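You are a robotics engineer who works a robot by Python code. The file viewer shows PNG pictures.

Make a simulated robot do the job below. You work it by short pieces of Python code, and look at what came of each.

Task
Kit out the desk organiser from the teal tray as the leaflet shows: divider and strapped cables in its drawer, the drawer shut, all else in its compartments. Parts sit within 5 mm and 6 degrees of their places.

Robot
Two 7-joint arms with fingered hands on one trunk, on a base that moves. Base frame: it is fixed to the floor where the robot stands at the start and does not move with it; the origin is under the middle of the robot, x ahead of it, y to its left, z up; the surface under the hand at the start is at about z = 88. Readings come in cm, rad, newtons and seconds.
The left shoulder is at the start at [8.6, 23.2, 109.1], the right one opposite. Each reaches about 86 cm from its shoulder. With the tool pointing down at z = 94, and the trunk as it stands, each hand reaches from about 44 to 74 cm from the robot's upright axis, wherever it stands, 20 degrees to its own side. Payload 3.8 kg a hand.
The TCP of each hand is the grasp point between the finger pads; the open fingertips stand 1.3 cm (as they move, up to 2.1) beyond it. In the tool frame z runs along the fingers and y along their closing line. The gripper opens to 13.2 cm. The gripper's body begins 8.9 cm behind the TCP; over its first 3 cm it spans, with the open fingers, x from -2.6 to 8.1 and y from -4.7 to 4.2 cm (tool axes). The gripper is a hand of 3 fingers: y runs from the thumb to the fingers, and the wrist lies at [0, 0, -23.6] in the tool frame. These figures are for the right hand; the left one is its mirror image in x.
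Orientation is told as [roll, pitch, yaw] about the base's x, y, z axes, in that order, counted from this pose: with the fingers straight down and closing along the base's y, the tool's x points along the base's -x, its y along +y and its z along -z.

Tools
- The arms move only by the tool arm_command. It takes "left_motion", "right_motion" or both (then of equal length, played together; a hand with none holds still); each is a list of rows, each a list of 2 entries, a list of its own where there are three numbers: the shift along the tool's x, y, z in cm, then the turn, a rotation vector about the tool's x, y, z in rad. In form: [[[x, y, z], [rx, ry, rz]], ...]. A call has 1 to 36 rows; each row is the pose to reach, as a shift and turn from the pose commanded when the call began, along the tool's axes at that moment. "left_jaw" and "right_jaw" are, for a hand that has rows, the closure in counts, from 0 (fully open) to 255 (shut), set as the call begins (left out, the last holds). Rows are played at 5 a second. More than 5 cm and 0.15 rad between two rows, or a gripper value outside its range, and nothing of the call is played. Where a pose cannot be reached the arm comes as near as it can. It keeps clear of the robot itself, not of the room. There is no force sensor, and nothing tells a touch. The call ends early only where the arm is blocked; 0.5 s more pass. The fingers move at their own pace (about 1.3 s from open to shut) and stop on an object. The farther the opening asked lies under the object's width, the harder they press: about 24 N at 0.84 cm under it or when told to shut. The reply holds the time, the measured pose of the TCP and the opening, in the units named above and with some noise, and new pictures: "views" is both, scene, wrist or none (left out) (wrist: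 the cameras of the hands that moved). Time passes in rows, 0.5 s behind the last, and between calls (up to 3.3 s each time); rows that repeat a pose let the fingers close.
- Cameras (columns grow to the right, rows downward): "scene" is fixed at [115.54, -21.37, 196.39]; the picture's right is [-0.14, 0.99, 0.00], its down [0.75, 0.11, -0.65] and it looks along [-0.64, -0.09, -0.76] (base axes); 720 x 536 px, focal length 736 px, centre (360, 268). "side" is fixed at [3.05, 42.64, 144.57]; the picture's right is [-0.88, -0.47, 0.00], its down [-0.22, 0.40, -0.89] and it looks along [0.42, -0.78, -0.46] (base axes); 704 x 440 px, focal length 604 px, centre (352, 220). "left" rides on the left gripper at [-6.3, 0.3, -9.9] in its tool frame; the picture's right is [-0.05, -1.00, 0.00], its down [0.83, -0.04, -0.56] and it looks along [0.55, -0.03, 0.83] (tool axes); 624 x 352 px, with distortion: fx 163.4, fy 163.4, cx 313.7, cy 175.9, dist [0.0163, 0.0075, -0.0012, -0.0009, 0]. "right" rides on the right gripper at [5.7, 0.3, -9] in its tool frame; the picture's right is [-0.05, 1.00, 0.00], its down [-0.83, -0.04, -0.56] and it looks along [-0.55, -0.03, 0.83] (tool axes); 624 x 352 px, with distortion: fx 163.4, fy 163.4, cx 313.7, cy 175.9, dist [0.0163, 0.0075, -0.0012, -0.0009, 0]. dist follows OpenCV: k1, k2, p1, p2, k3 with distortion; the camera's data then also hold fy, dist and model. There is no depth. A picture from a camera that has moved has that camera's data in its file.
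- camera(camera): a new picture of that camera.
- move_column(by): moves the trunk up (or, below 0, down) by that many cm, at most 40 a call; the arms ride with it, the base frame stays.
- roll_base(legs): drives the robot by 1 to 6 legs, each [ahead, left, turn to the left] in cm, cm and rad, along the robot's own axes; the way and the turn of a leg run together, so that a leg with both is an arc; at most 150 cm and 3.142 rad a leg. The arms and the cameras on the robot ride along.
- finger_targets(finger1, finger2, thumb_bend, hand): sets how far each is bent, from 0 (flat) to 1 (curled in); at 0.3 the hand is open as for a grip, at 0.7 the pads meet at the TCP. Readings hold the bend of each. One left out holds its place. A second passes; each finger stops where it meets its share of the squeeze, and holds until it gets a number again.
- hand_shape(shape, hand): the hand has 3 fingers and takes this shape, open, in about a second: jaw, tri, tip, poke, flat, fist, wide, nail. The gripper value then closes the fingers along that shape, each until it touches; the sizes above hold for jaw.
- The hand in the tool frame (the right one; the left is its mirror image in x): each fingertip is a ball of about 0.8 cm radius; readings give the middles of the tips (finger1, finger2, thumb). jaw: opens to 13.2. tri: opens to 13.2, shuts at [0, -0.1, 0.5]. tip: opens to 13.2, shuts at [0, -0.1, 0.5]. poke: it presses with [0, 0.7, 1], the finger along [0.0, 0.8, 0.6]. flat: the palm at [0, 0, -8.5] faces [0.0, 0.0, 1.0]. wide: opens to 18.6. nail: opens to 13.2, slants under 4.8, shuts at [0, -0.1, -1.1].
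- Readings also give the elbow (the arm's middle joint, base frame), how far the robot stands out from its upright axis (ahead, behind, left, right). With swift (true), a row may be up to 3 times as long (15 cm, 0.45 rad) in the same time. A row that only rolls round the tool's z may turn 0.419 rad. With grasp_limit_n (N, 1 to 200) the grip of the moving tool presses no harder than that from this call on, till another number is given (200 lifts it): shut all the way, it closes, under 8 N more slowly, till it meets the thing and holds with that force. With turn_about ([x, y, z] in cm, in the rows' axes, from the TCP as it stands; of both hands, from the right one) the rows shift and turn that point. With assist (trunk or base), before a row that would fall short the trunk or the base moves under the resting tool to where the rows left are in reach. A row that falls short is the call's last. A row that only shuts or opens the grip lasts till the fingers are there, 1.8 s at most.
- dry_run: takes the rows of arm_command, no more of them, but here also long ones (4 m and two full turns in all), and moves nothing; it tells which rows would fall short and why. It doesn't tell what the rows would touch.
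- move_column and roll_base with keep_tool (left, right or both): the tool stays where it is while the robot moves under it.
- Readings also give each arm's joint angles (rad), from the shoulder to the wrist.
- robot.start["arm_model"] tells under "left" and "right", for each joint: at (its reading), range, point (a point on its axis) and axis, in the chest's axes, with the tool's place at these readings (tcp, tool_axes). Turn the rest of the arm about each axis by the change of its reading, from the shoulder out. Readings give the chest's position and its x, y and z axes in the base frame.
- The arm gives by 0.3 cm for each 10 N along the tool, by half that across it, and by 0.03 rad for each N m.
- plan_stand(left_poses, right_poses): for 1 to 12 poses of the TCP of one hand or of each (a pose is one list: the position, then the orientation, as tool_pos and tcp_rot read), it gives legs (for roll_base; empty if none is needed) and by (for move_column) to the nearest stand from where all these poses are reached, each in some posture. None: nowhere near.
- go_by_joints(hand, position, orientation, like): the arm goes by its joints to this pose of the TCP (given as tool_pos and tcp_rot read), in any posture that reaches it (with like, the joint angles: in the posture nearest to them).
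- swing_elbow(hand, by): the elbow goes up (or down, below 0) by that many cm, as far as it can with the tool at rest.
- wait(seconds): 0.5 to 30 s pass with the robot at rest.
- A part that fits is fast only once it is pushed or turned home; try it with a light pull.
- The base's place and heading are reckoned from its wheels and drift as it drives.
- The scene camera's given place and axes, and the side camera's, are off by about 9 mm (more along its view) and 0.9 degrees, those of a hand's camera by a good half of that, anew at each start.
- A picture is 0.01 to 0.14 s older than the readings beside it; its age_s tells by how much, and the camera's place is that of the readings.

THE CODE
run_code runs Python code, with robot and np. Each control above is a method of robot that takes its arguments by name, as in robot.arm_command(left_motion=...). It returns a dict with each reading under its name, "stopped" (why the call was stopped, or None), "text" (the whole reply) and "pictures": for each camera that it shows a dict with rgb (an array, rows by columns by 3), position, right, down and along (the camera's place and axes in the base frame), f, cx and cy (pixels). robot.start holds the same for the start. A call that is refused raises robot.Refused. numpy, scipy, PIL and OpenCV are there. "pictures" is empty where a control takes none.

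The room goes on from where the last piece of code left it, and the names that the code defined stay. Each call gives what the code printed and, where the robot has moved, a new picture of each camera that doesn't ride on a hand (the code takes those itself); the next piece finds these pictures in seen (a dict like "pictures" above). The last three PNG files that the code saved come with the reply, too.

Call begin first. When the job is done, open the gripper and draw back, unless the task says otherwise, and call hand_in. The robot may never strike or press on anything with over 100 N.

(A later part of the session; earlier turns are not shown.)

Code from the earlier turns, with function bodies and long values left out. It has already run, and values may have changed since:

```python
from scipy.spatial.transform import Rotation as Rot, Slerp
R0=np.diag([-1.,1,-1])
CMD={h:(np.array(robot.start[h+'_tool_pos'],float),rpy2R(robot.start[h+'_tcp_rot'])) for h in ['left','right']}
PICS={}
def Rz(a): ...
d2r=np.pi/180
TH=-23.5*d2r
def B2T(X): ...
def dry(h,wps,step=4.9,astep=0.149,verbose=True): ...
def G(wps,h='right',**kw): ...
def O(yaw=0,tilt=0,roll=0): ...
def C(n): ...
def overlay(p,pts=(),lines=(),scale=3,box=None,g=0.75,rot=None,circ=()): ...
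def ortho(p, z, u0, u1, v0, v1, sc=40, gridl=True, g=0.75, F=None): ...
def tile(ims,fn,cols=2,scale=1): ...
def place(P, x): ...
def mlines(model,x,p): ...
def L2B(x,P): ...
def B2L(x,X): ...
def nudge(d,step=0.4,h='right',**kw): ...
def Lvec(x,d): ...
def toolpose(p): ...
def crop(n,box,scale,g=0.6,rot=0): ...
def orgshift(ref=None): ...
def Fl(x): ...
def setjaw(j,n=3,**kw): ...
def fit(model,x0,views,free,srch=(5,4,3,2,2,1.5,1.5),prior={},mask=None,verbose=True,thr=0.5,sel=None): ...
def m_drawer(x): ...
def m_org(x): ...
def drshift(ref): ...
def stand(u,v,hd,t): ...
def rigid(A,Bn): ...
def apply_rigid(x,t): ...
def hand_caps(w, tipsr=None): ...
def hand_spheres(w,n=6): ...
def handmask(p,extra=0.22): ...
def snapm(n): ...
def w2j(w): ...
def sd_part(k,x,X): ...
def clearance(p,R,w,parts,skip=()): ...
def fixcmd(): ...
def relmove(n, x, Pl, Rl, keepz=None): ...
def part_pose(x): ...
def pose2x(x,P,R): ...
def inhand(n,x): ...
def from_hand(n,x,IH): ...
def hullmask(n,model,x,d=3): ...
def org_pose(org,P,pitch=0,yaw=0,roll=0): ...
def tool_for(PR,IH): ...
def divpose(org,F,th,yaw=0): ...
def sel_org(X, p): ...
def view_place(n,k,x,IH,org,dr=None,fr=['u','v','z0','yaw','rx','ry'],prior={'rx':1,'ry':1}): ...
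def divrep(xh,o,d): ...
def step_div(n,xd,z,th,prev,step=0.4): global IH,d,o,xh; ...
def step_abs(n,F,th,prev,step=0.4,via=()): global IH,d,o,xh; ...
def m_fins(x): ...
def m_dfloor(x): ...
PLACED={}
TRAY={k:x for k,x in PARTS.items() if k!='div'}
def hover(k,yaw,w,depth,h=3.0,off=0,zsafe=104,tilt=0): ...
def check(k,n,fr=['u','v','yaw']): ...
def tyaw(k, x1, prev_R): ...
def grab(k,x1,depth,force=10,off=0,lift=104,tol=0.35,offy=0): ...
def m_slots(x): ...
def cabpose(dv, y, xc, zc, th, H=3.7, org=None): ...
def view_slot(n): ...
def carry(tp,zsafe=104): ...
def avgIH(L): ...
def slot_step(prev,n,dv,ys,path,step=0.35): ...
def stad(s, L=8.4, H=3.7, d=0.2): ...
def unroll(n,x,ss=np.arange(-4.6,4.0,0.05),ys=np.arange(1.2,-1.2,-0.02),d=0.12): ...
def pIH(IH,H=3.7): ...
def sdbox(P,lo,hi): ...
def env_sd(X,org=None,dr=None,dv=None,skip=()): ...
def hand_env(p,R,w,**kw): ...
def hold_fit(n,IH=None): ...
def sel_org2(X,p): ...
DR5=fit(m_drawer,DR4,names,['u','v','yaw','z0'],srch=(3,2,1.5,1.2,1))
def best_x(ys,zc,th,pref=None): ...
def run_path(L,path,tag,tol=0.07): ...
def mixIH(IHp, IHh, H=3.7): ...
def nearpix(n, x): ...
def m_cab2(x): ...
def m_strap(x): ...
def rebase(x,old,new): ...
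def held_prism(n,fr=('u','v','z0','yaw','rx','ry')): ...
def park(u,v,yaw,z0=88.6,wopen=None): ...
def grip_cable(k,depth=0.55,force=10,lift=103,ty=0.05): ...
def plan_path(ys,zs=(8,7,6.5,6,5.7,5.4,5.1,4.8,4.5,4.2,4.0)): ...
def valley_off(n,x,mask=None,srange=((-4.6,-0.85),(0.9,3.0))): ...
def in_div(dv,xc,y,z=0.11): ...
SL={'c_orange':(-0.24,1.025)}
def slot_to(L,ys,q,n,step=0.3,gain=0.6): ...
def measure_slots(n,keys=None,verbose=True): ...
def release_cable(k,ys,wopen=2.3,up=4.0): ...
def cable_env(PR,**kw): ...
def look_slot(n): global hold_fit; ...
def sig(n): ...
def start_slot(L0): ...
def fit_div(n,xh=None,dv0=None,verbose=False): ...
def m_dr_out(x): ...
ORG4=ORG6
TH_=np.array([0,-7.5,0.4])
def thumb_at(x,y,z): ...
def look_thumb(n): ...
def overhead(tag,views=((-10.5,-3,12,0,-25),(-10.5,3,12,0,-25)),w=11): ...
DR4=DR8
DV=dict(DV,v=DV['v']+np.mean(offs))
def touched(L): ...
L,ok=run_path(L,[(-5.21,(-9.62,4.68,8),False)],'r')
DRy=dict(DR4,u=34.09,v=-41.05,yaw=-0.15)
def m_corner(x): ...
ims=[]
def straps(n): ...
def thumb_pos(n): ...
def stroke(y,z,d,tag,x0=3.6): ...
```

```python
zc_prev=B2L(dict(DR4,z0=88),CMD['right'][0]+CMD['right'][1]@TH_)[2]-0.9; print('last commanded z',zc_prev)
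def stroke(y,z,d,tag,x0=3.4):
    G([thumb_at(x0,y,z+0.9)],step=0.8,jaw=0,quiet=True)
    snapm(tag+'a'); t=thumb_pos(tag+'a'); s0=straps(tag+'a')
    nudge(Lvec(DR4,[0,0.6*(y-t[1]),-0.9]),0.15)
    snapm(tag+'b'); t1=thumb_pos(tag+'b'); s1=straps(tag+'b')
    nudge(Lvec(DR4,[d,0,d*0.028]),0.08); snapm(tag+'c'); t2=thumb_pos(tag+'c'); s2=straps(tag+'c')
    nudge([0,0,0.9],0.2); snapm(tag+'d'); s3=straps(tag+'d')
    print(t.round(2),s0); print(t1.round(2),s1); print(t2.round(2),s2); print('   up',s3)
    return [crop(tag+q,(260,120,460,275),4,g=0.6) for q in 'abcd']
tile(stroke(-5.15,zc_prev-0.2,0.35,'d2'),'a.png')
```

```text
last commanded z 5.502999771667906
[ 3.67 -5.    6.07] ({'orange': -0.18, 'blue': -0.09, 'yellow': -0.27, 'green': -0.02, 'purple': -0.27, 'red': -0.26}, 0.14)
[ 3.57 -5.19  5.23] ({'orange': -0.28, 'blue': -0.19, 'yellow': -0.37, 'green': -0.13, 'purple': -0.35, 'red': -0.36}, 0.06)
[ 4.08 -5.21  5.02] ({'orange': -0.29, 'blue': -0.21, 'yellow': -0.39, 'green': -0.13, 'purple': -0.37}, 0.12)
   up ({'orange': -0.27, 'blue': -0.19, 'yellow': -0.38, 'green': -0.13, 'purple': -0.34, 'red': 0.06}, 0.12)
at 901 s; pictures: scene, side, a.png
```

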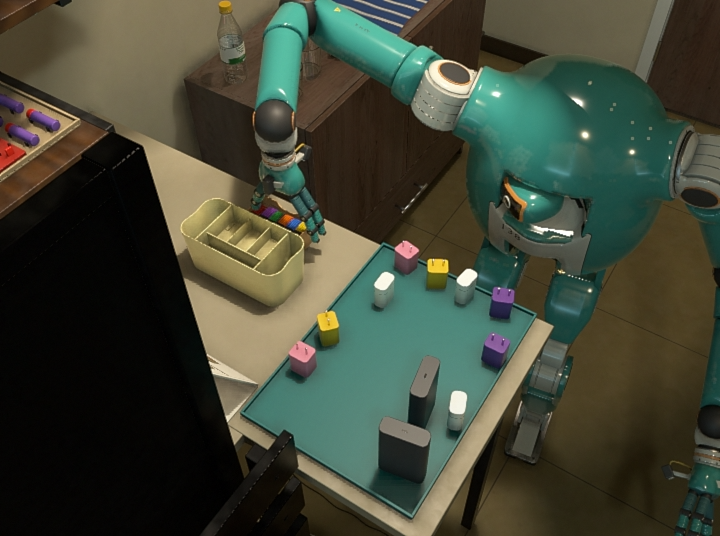

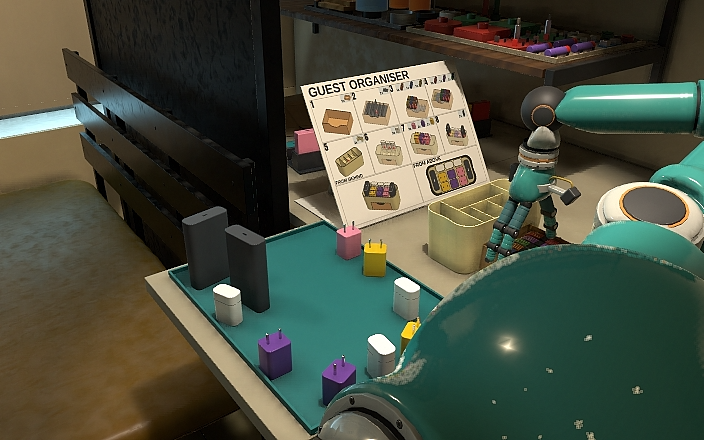

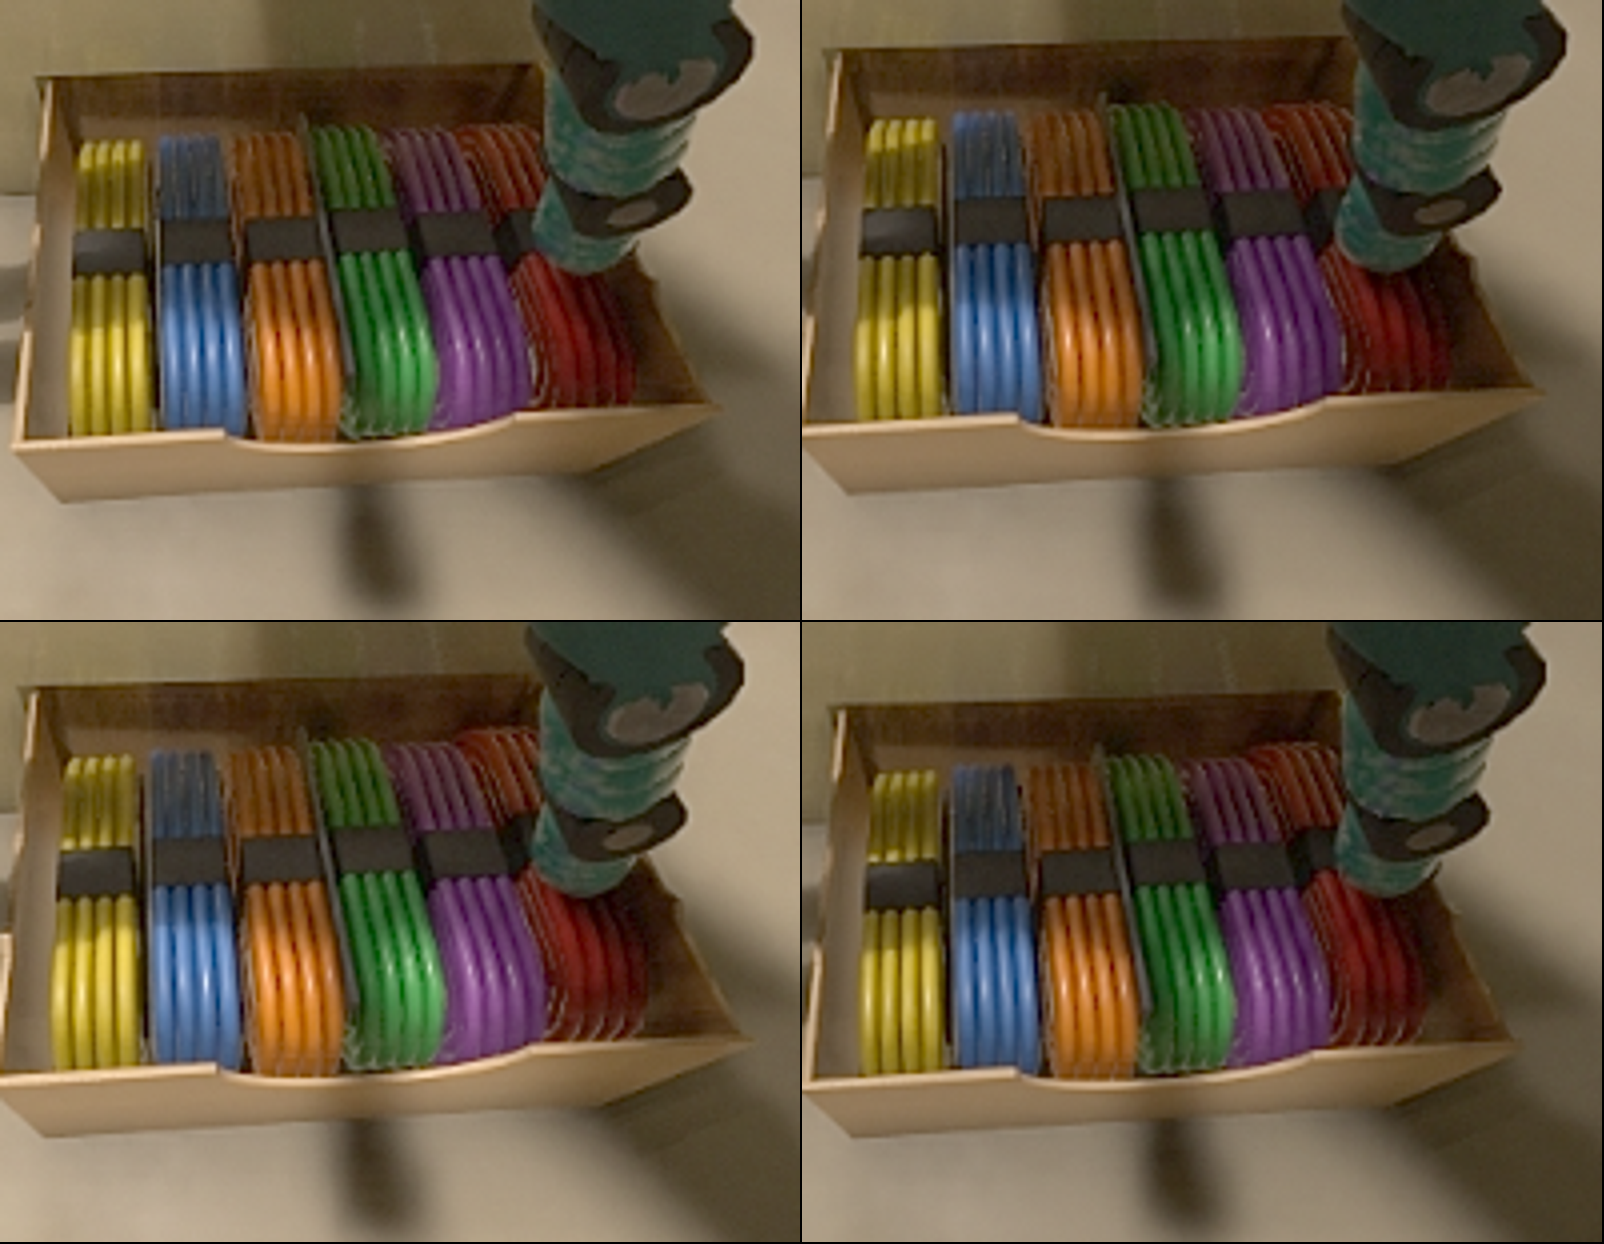

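```python
SL['c_red']=(0.0,-5.22); PLACED['c_red']=in_div(DV,*SL['c_red'])
nudge([0,0,0.5],0.5)
a=stroke(-3.2,5.3,0.2,'d3')
nudge([0,0,1.2],0.6); G([thumb_at(3.4,4.95,7.6)],step=1.0,quiet=True)
print(clearance(*thumb_at(3.4,4.95,5.3),13.2,TRAY),hand_env(*thumb_at(3.4,4.95,5.3),13.2))
b=stroke(4.95,5.3,0.22,'d4')
tile([a[0],a[3],crop('d4a',(340,120,540,275),4,g=0.6),crop('d4d',(340,120,540,275),4,g=0.6)],'a.png')
```

```text
[ 3.53 -3.12  5.93] ({'orange': -0.3, 'blue': -0.23, 'yellow': -0.4, 'green': -0.16, 'purple': -0.37}, 0.07)
[ 3.47 -3.23  5.26] ({'orange': -0.35, 'blue': -0.28, 'yellow': -0.45, 'green': -0.22, 'purple': -0.43}, 0.1)
[ 3.69 -3.14  5.09] ({'orange': -0.39, 'blue': -0.3, 'yellow': -0.48, 'green': -0.23, 'purple': -0.2}, 0.06)
   up ({'orange': -0.31, 'blue': -0.23, 'yellow': -0.42, 'green': -0.17, 'purple': -0.17}, 0.11)
{'pink1': 4.34, 'case3': 4.84, 'yellow1': 10.57} {'c_yellow': -0.04, 'side': 0.52, 'c_blue': 0.54}
[3.57 5.05 5.94] ({'orange': -0.42, 'blue': -0.33, 'yellow': -0.52, 'green': -0.26, 'purple': -0.29, 'red': -0.12}, 0.07)
[3.67 4.97 5.15] ({'orange': -0.3, 'yellow': -0.37, 'green': -0.15, 'purple': -0.18, 'red': 0.0}, 0.17)
[3.64 4.94 5.17] ({'orange': -0.46, 'blue': -0.39, 'yellow': -0.4, 'green': -0.28, 'purple': -0.32, 'red': -0.17}, 0.0)
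   up ({'orange': -0.23, 'blue': -0.18, 'yellow': -0.23, 'green': -0.08, 'purple': -0.08, 'red': 0.08}, 0.16)
at 920 s; pictures: scene, side, a.png
```

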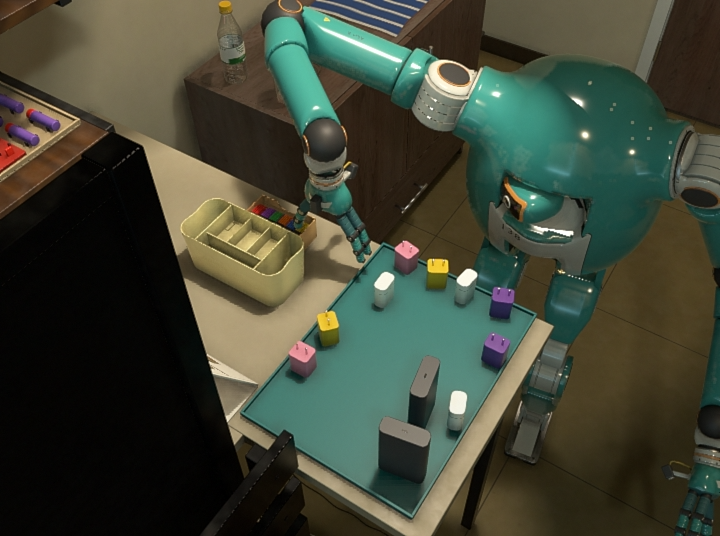

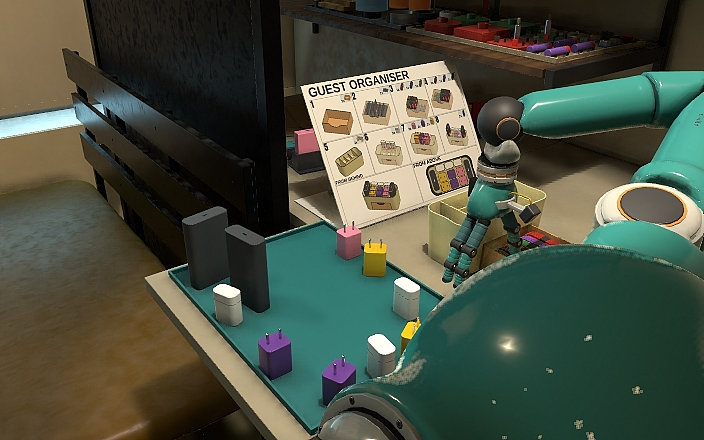

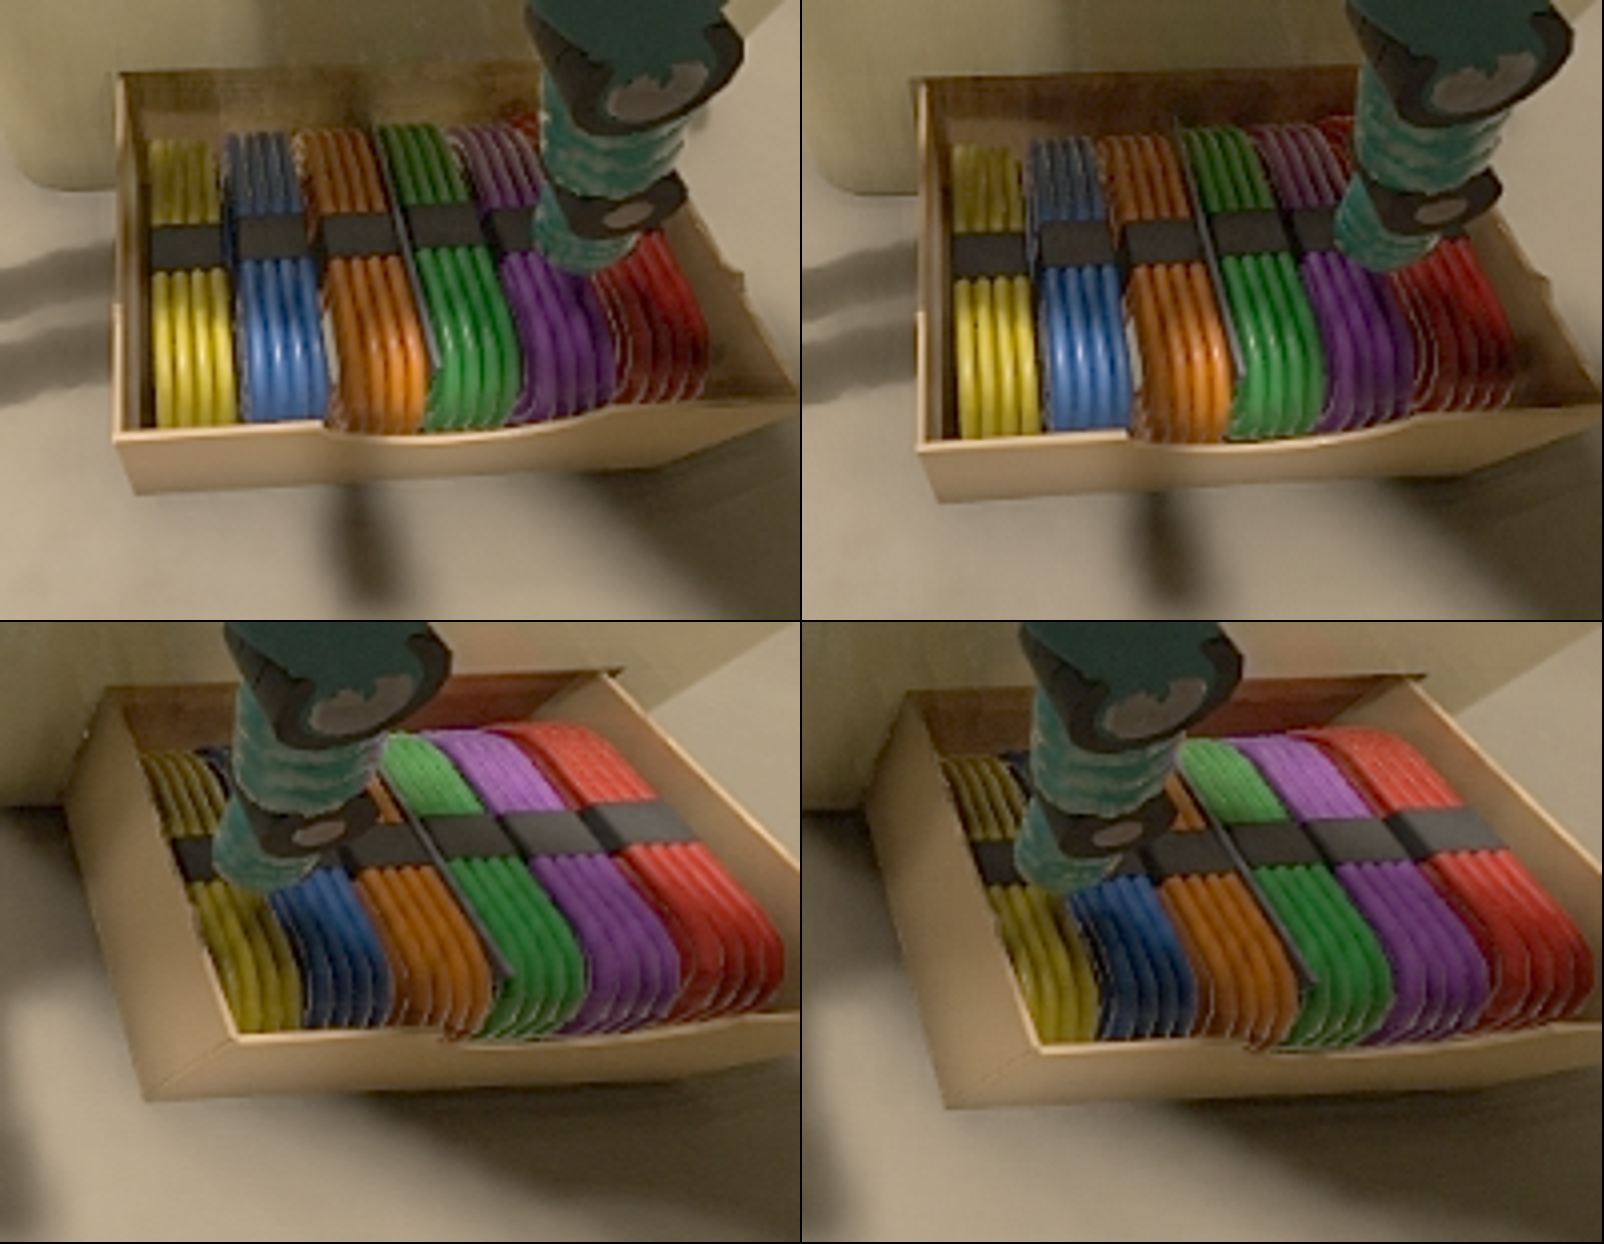

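```python
nudge([0,0,6],1.5)
names=overhead('m',views=((-10.5,3,12,0,-25),(-10.5,-3,12,0,-25),(-5,0,15,0,0),(-9,4,14,0,0)))
DR9=fit(m_drawer,DR4,names,['u','v','yaw'],srch=(1.5,1.2,1,1)); ORG7=fit(m_org,ORG4,names[2:],['u','v','yaw'],srch=(2,1.5,1.2,1),sel=sel_org2)
tile([ortho(C(n),88+4.5,-1.5,10.5,-7.5,7.5,sc=52,gridl=True,g=0.65,F=Fl(DR9)) for n in names[:2]],'a.png')
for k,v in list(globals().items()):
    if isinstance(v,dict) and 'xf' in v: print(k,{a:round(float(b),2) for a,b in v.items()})
print(list(PICS.keys())[:90])
```

```text
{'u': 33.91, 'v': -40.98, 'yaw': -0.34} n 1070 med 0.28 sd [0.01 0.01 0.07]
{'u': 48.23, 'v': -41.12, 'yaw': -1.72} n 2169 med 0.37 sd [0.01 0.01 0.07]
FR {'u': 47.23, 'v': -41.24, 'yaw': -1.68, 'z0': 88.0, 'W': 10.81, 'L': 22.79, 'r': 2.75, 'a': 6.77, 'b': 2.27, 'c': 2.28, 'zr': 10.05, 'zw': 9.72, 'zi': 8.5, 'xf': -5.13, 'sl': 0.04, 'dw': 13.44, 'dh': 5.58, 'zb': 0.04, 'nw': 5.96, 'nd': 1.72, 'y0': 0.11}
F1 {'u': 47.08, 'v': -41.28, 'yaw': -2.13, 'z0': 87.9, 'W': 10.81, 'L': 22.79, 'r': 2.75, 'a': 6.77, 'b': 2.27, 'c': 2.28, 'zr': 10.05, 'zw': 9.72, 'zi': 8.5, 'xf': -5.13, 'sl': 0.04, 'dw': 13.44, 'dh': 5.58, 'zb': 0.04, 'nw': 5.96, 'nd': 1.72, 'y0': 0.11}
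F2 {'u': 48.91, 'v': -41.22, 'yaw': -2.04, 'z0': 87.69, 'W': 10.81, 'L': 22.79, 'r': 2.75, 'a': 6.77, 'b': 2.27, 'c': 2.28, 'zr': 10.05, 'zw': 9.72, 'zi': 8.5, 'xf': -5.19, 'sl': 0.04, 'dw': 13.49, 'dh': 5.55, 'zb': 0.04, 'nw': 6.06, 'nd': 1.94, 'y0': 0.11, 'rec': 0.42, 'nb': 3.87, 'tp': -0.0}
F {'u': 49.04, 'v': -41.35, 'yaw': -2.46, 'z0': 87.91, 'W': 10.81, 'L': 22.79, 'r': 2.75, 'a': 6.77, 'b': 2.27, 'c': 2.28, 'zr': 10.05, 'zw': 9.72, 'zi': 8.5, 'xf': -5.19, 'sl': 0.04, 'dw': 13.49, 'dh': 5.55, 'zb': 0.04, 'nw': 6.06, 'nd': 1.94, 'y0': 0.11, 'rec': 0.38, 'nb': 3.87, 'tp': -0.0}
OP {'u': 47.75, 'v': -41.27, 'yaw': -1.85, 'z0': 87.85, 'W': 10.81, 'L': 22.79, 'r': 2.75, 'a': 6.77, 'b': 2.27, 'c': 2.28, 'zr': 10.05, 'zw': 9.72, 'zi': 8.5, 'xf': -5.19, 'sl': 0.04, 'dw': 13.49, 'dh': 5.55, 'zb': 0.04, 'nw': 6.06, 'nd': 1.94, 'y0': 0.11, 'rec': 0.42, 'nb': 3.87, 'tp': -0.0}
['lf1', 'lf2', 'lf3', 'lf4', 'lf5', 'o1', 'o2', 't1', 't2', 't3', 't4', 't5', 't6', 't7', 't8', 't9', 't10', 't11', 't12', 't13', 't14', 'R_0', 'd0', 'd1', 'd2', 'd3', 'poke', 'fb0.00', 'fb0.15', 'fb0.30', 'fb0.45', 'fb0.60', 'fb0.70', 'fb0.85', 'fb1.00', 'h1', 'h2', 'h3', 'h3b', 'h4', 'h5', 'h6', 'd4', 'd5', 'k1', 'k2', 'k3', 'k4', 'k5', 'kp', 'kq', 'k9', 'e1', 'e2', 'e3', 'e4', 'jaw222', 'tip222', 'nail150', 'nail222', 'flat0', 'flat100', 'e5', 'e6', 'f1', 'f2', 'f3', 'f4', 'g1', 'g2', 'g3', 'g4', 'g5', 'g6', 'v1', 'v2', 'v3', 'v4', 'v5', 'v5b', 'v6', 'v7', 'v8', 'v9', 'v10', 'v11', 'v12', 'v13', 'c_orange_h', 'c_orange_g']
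at 930 s; pictures: scene, side, a.png
```

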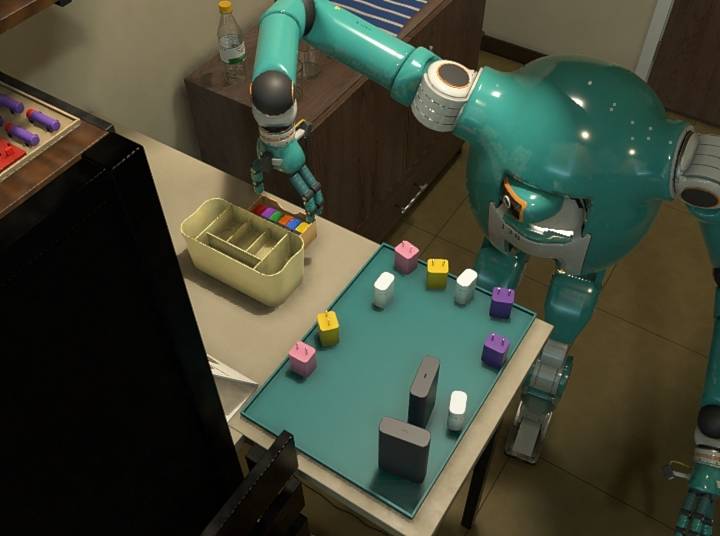

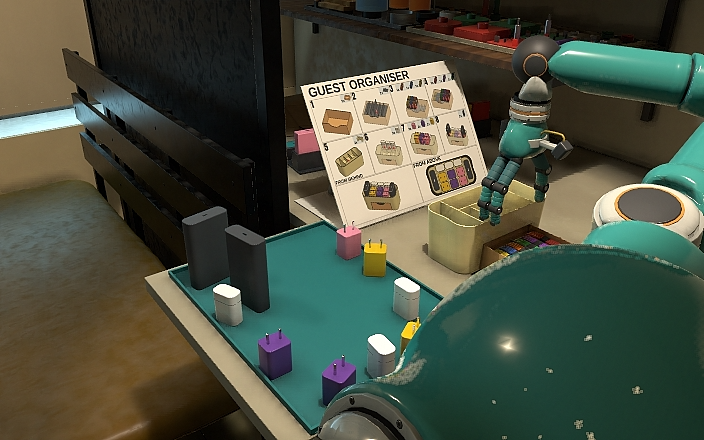

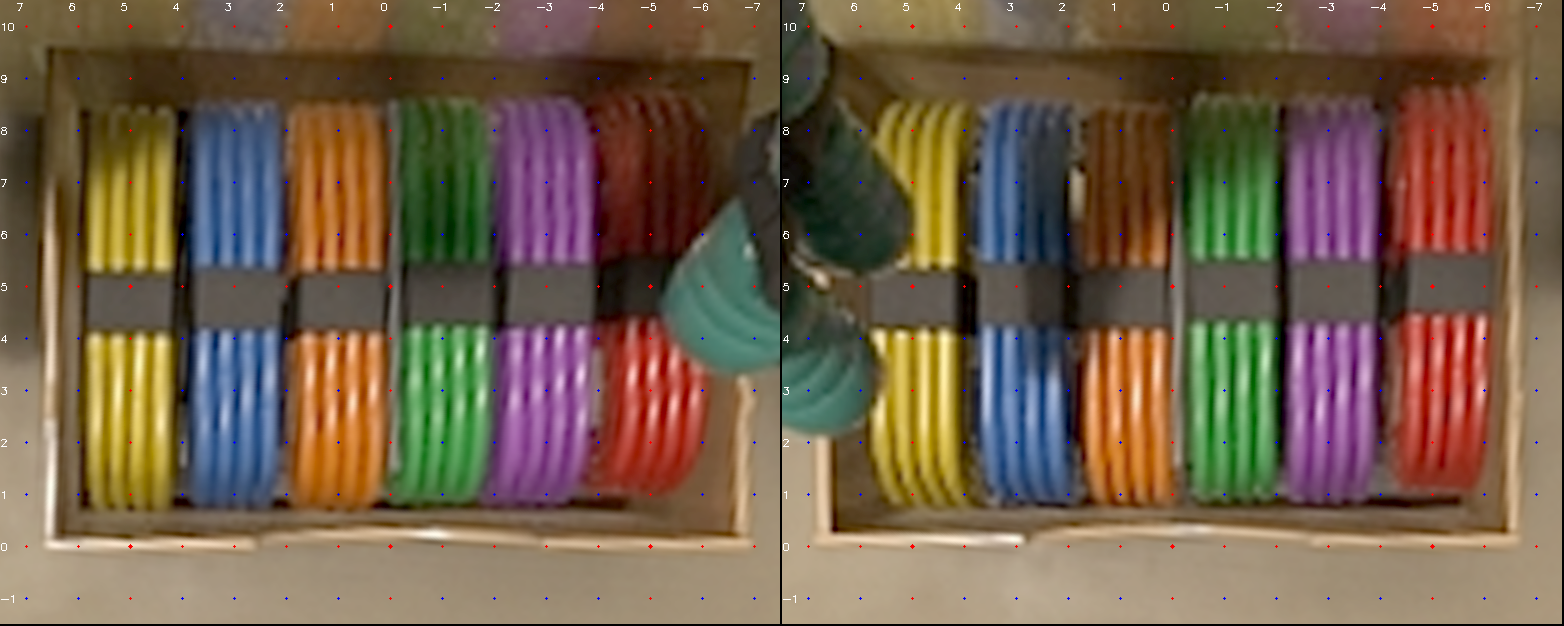

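```python
ORG4=ORG7; DV=rebase(DV,DR4,DR9); DR4=DR9
for n in ['d0','d1','d2','d3','d4','d5','e1','e2','e3','e4']:
    P0,R=toolpose(n); print(n,PICS[n]['st']['clock'],B2T(P0).round(1),(Rot.from_matrix(Rz(-TH)@R@R0.T).as_euler('ZYX')/d2r).round(0),PICS[n]['st']['right_gripper_width'])
tile([crop(n,(190,70,440,270),3.1,g=0.65) for n in ['d0','d1','d2','d3']],'a.png')
```

```text
d0 75.6 [ 42.2 -40.  104. ] [ 0. -0. -0.] 13.18
d1 77.1 [ 36.  -40.6  97.8] [  0. -15.  -0.] 13.18
d2 79.0 [ 36.9 -40.6  92.8] [ -0. -45.  -0.] 13.18
d3 81.0 [ 36.1 -41.1  93.7] [ 35. -25.  -0.] 13.18
d4 140.0 [ 37.9 -40.9  92.9] [  0. -45.  -0.] 13.13
d5 141.9 [ 38.  -40.9  95. ] [  0. -15.  -0.] 13.13
e1 307.7 [ 42.2 -40.9 103.8] [ 0.  5. -0.] 13.17
e2 310.3 [ 41.2 -40.9 102.1] [-60.  -0.  -0.] 13.17
e3 314.8 [ 40.3 -41.  101.9] [60. -0. -0.] 13.17
e4 317.5 [ 37.2 -41.1 102. ] [ 0. -0. -0.] 13.17
at 930 s; pictures: a.png
```

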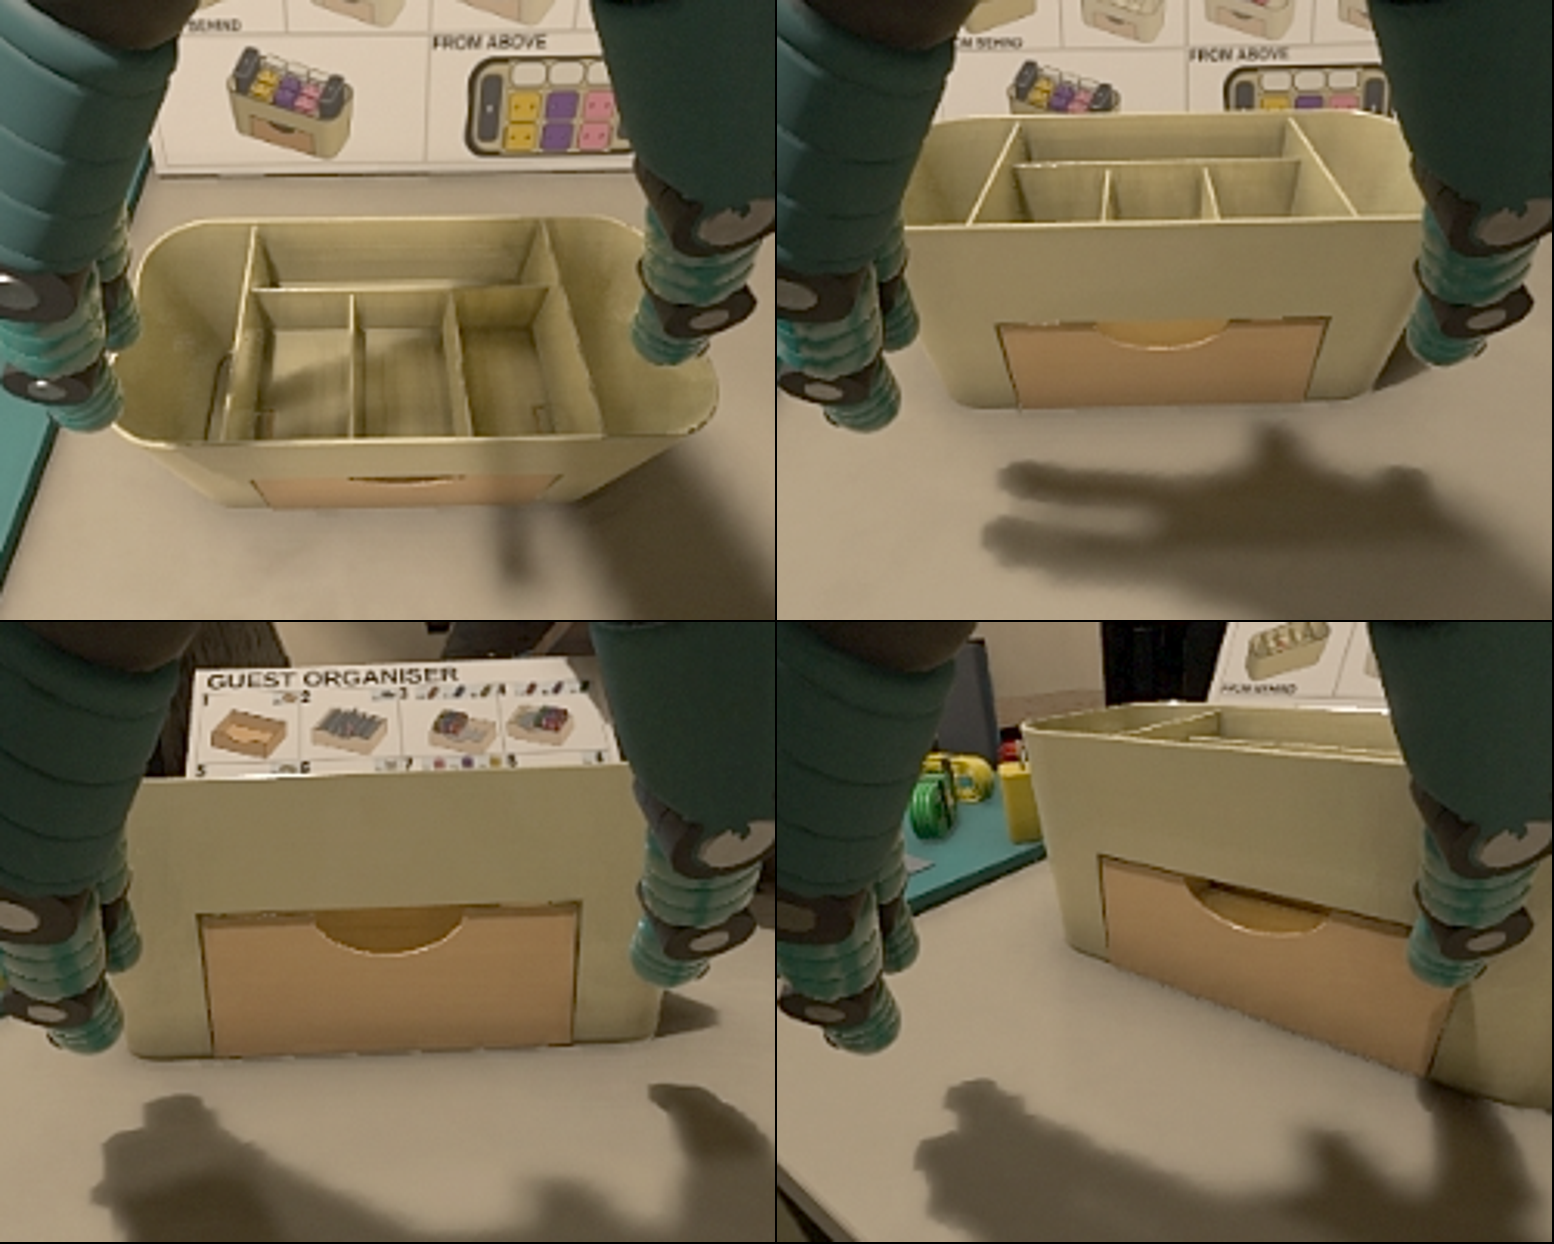

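```python
WP_=7.2; FF=np.array([-1.2,WP_/2+0.8,0.5]); TT=np.array([0,-WP_/2-0.9,0.4])
def push_pose(xf,yc,z,tilt,dyaw=0):
    # both contact balls touch the plane x=xf (organiser frame)
    best=None
    for yw in np.arange(3,12,0.05):
        R=O(ORG4['yaw']+dyaw+yw,tilt); ax=Lvec(dict(yaw=ORG4['yaw']+dyaw),[1,0,0]); e=abs((R@FF)@ax+0.8-(R@TT)@ax-0.85)
        if best is None or e<best[0]: best=(e,R)
    R=best[1]; mid=R@(FF+TT)/2
    return L2B(ORG4,[xf-0.825,yc,z])-mid,R
def org_clear(p,R,w):
    S=hand_spheres(w,12); X=B2L(ORG4,S[:,:3]@R.T+p); up=X[:,2]>4.5
    d=np.hypot(np.maximum(-5.19-0.031*np.minimum(X[:,2],10.05)-X[:,0],0),np.maximum(X[:,2]-10.05,0))-S[:,3]
    return round(d[up].min(),2),round((X[:,2]-S[:,3]).min(),2)
dfr=B2L(ORG4,L2B(DR4,[0,0,0])); dy_=DR4['yaw']-ORG4['yaw']; print(dfr,dy_)
for t in (6,9,12): print(t,org_clear(*push_pose(-5.2,0,2.8,t),WP_))
fixcmd()
P0_=push_pose(dfr[0]-0.9,dfr[1],2.6,0,dy_)
print(dry('right',[(P0_[0]+[0,0,9],P0_[1]),P0_,push_pose(-11,-0.1,2.6,3),push_pose(-8,0,2.7,9),push_pose(-5.2,0,2.8,11)]))
G([(P0_[0]+[0,0,9],P0_[1])],step=1.5,jaw=w2j(WP_),quiet=True); G([(P0_[0]+[0,0,3.7],P0_[1])],step=1.2)
snapm('s_0'); overlay(C('s_0'),lines=[(l,(0,255,255)) for l in mlines(m_drawer,DR4,C('s_0'))],scale=3.5,box=(190,60,440,270)).save('a.png'); print(B2L(DR4,toolpose('s_0')[0]+np.array([FF,TT])@toolpose('s_0')[1].T))
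```

```text
[-14.32  -0.29  -0.12] 1.3789582648656484
6 (np.float64(-0.14), np.float64(1.76))
9 (np.float64(-0.03), np.float64(1.67))
12 (np.float64(0.07), np.float64(1.58))
True
right t=932.8 pos [ 12.75 -50.15  94.54] err [ 0.12  0.   -0.21] rot_err [0.002, 0.002, -0.001] w 7.3 q [1.92, 2.367, -1.614, 2.321, 1.805, -1.435, -1.285] elb [-16.66, -47.05, 121.65] stopped None
[[-1.56  4.53  6.14]
 [-1.63 -4.45  6.24]]
at 933 s; pictures: scene, side, a.png
```

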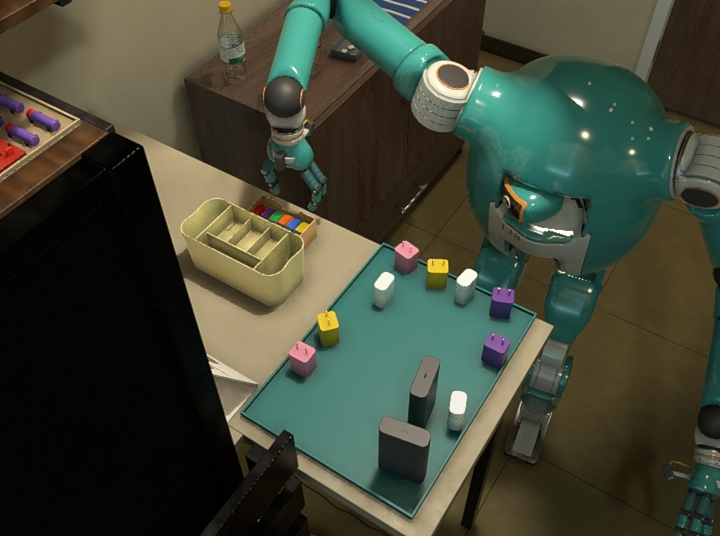

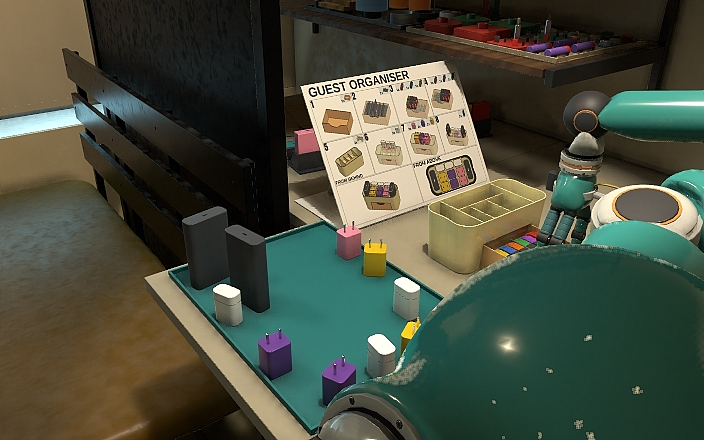

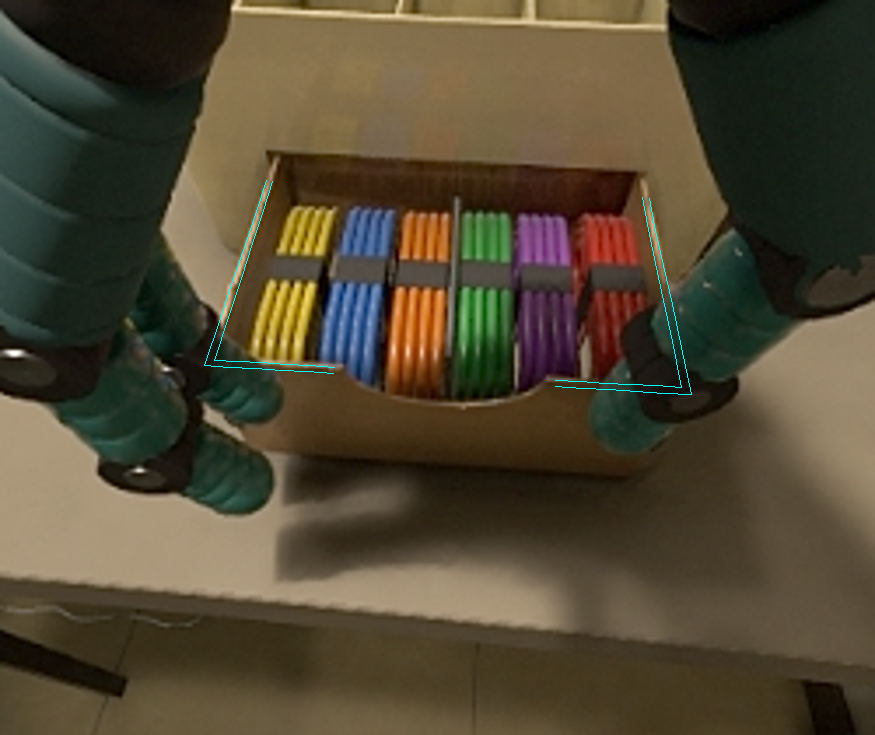

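```python
print(org_clear(*push_pose(-5.2,0,2.5,16),WP_),dry('right',[P0_,push_pose(-12.5,-0.2,2.6,2),push_pose(-9.5,0,2.6,8),push_pose(-7,0,2.6,14),push_pose(-5.2,0,2.6,16)]))
S0=robot.camera(camera='scene')['pictures']['scene']
G([P0_],step=0.8,quiet=True)
ims=[]
for i,(xf,yc,t,dyw) in enumerate([(-13.0,-0.2,1,0.7),(-11.5,-0.1,4,0),(-9.8,-0.02,8,0)]):
    G([push_pose(xf,yc,2.6,t,dyw)],step=0.3,astep=0.02,quiet=True); n=f's_{i+1}'; snapm(n)
    print(n,orgshift(S0).round(2),B2L(ORG4,toolpose(n)[0]+np.array([FF,TT])@toolpose(n)[1].T).round(2).tolist())
    ims.append(crop(n,(190,60,440,270),3.1,g=0.65))
tile(ims,'a.png')
```

```text
(np.float64(0.28), np.float64(1.16)) True
s_1 [0.01 0.   0.03 0.  ] [[-13.66, 4.38, 2.38], [-13.6, -4.6, 2.45]]
s_2 [ 0.04 -0.01  0.05  0.02] [[-12.25, 4.55, 2.31], [-12.3, -4.43, 2.32]]
s_3 [ 0.01  0.02 -0.02  0.03] [[-10.55, 4.49, 2.5], [-10.61, -4.49, 2.44]]
at 941 s; pictures: scene, side, a.png
```

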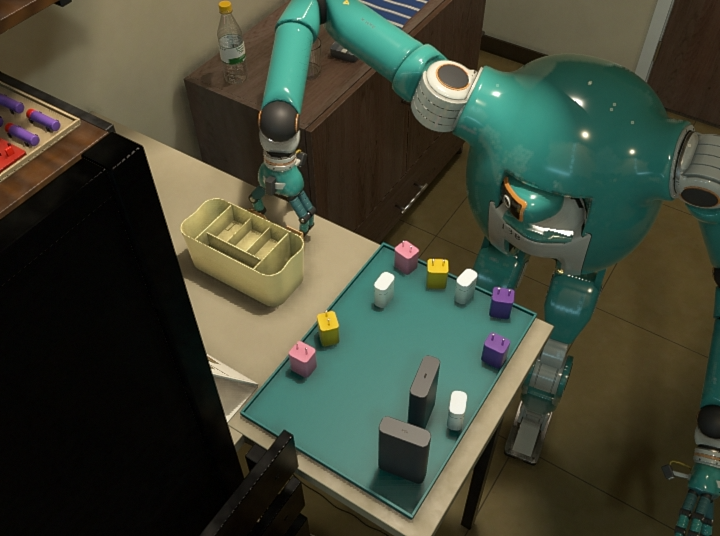

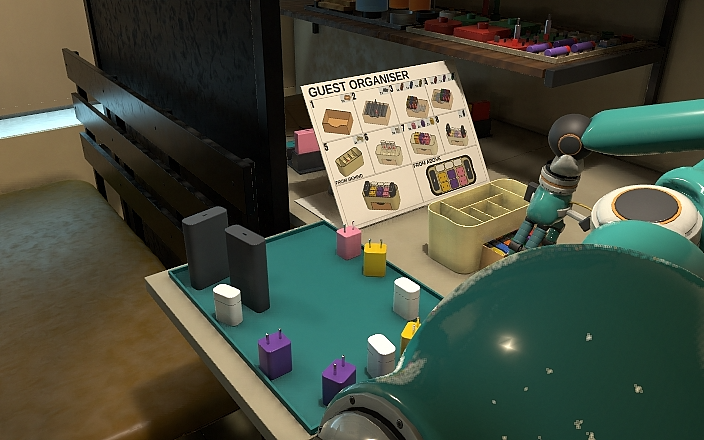

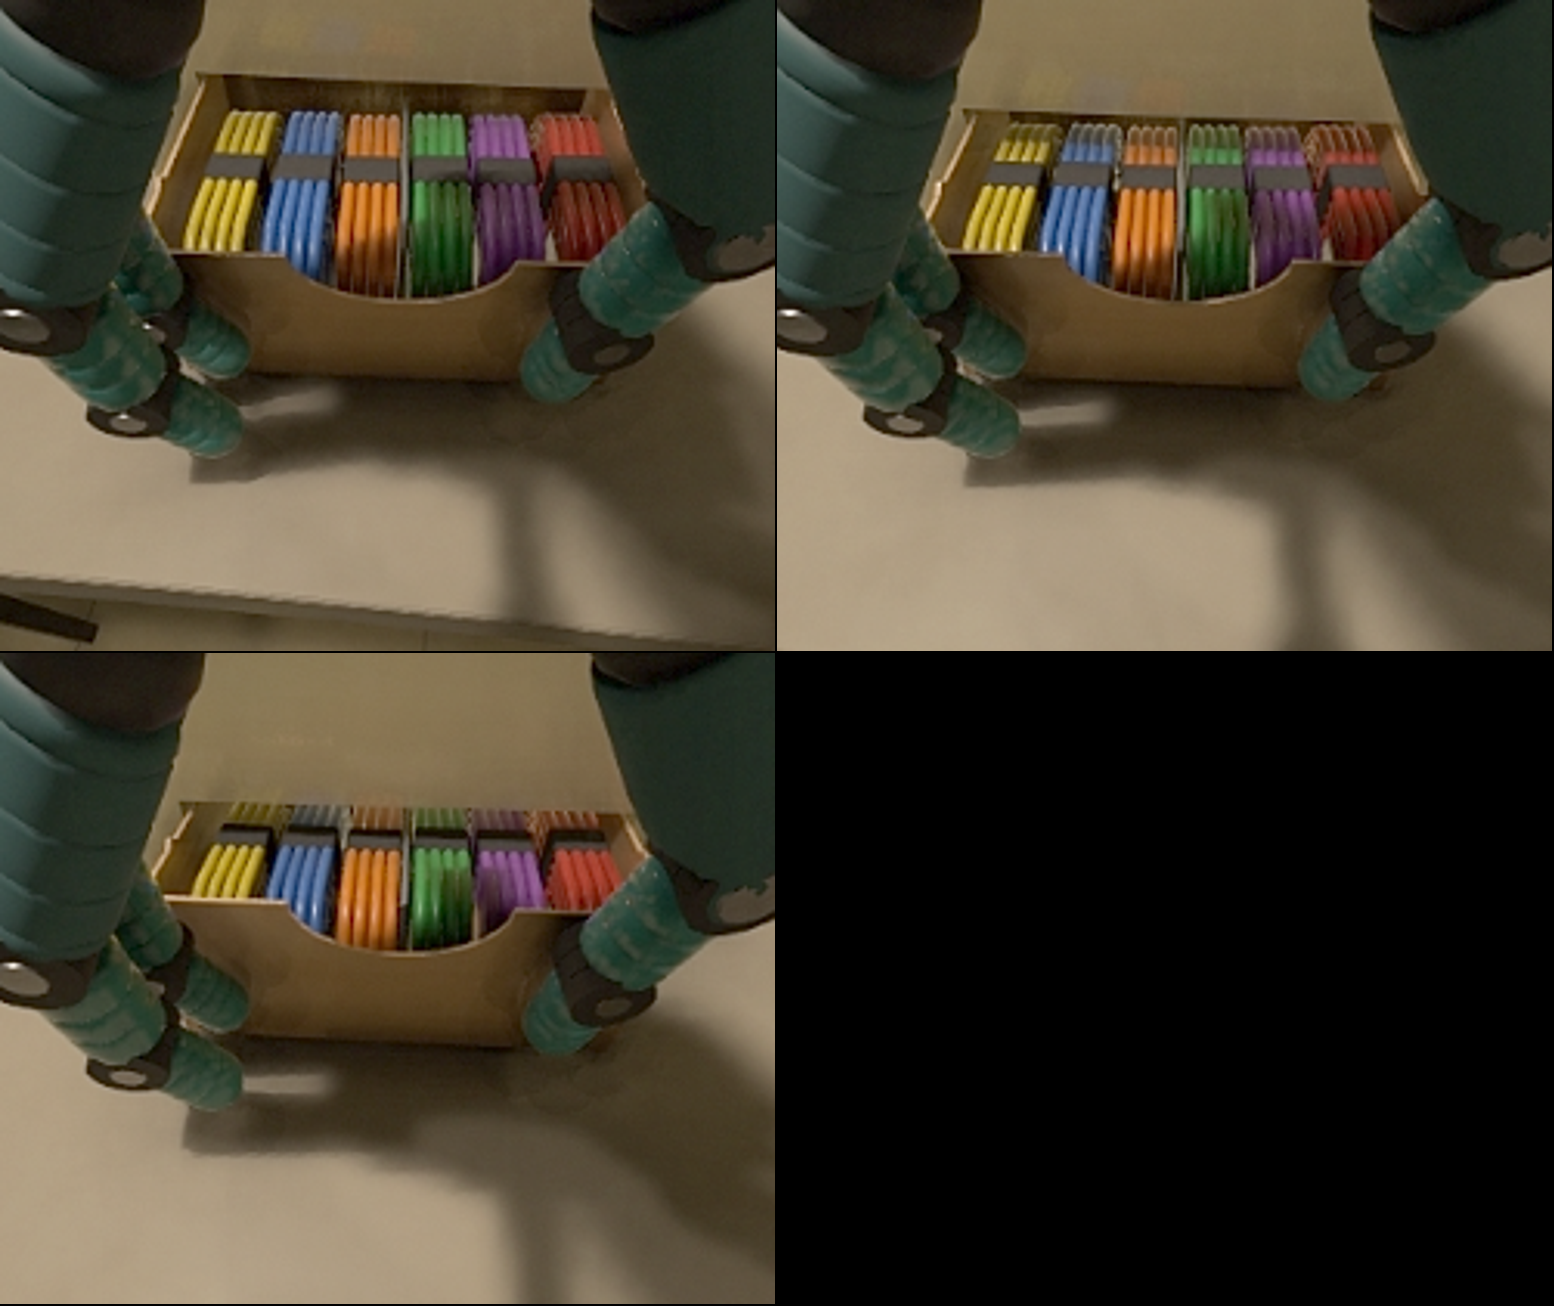

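```python
ims=[]
for i,(xf,yc,t,z) in enumerate([(-8.7,0,10,2.65),(-7.8,0,12,2.7),(-6.8,0,14.5,2.7),(-6.0,0,16,2.7)]):
    G([push_pose(xf,yc,z,t)],step=0.25,astep=0.02,quiet=True); n=f's_{i+4}'; snapm(n); o=orgshift(S0)
    print(n,o.round(2),B2L(ORG4,toolpose(n)[0]+np.array([FF,TT])@toolpose(n)[1].T).round(2).tolist())
    ims.append(crop(n,(190,60,440,270),3.1,g=0.65))
    if np.abs(o[2:]).max()>0.8: break
tile(ims,'a.png')
```

```text
s_4 [0.01 0.03 0.   0.05] [[-9.25, 4.69, 2.55], [-9.3, -4.29, 2.45]]
s_5 [-0.02  0.02  0.05  0.03] [[-8.56, 4.5, 2.56], [-8.62, -4.48, 2.36]]
s_6 [0.   0.01 0.02 0.05] [[-7.47, 4.54, 2.65], [-7.52, -4.44, 2.44]]
s_7 [0.02 0.03 0.04 0.03] [[-6.65, 4.5, 2.73], [-6.7, -4.48, 2.45]]
at 948 s; pictures: scene, side, a.png
```

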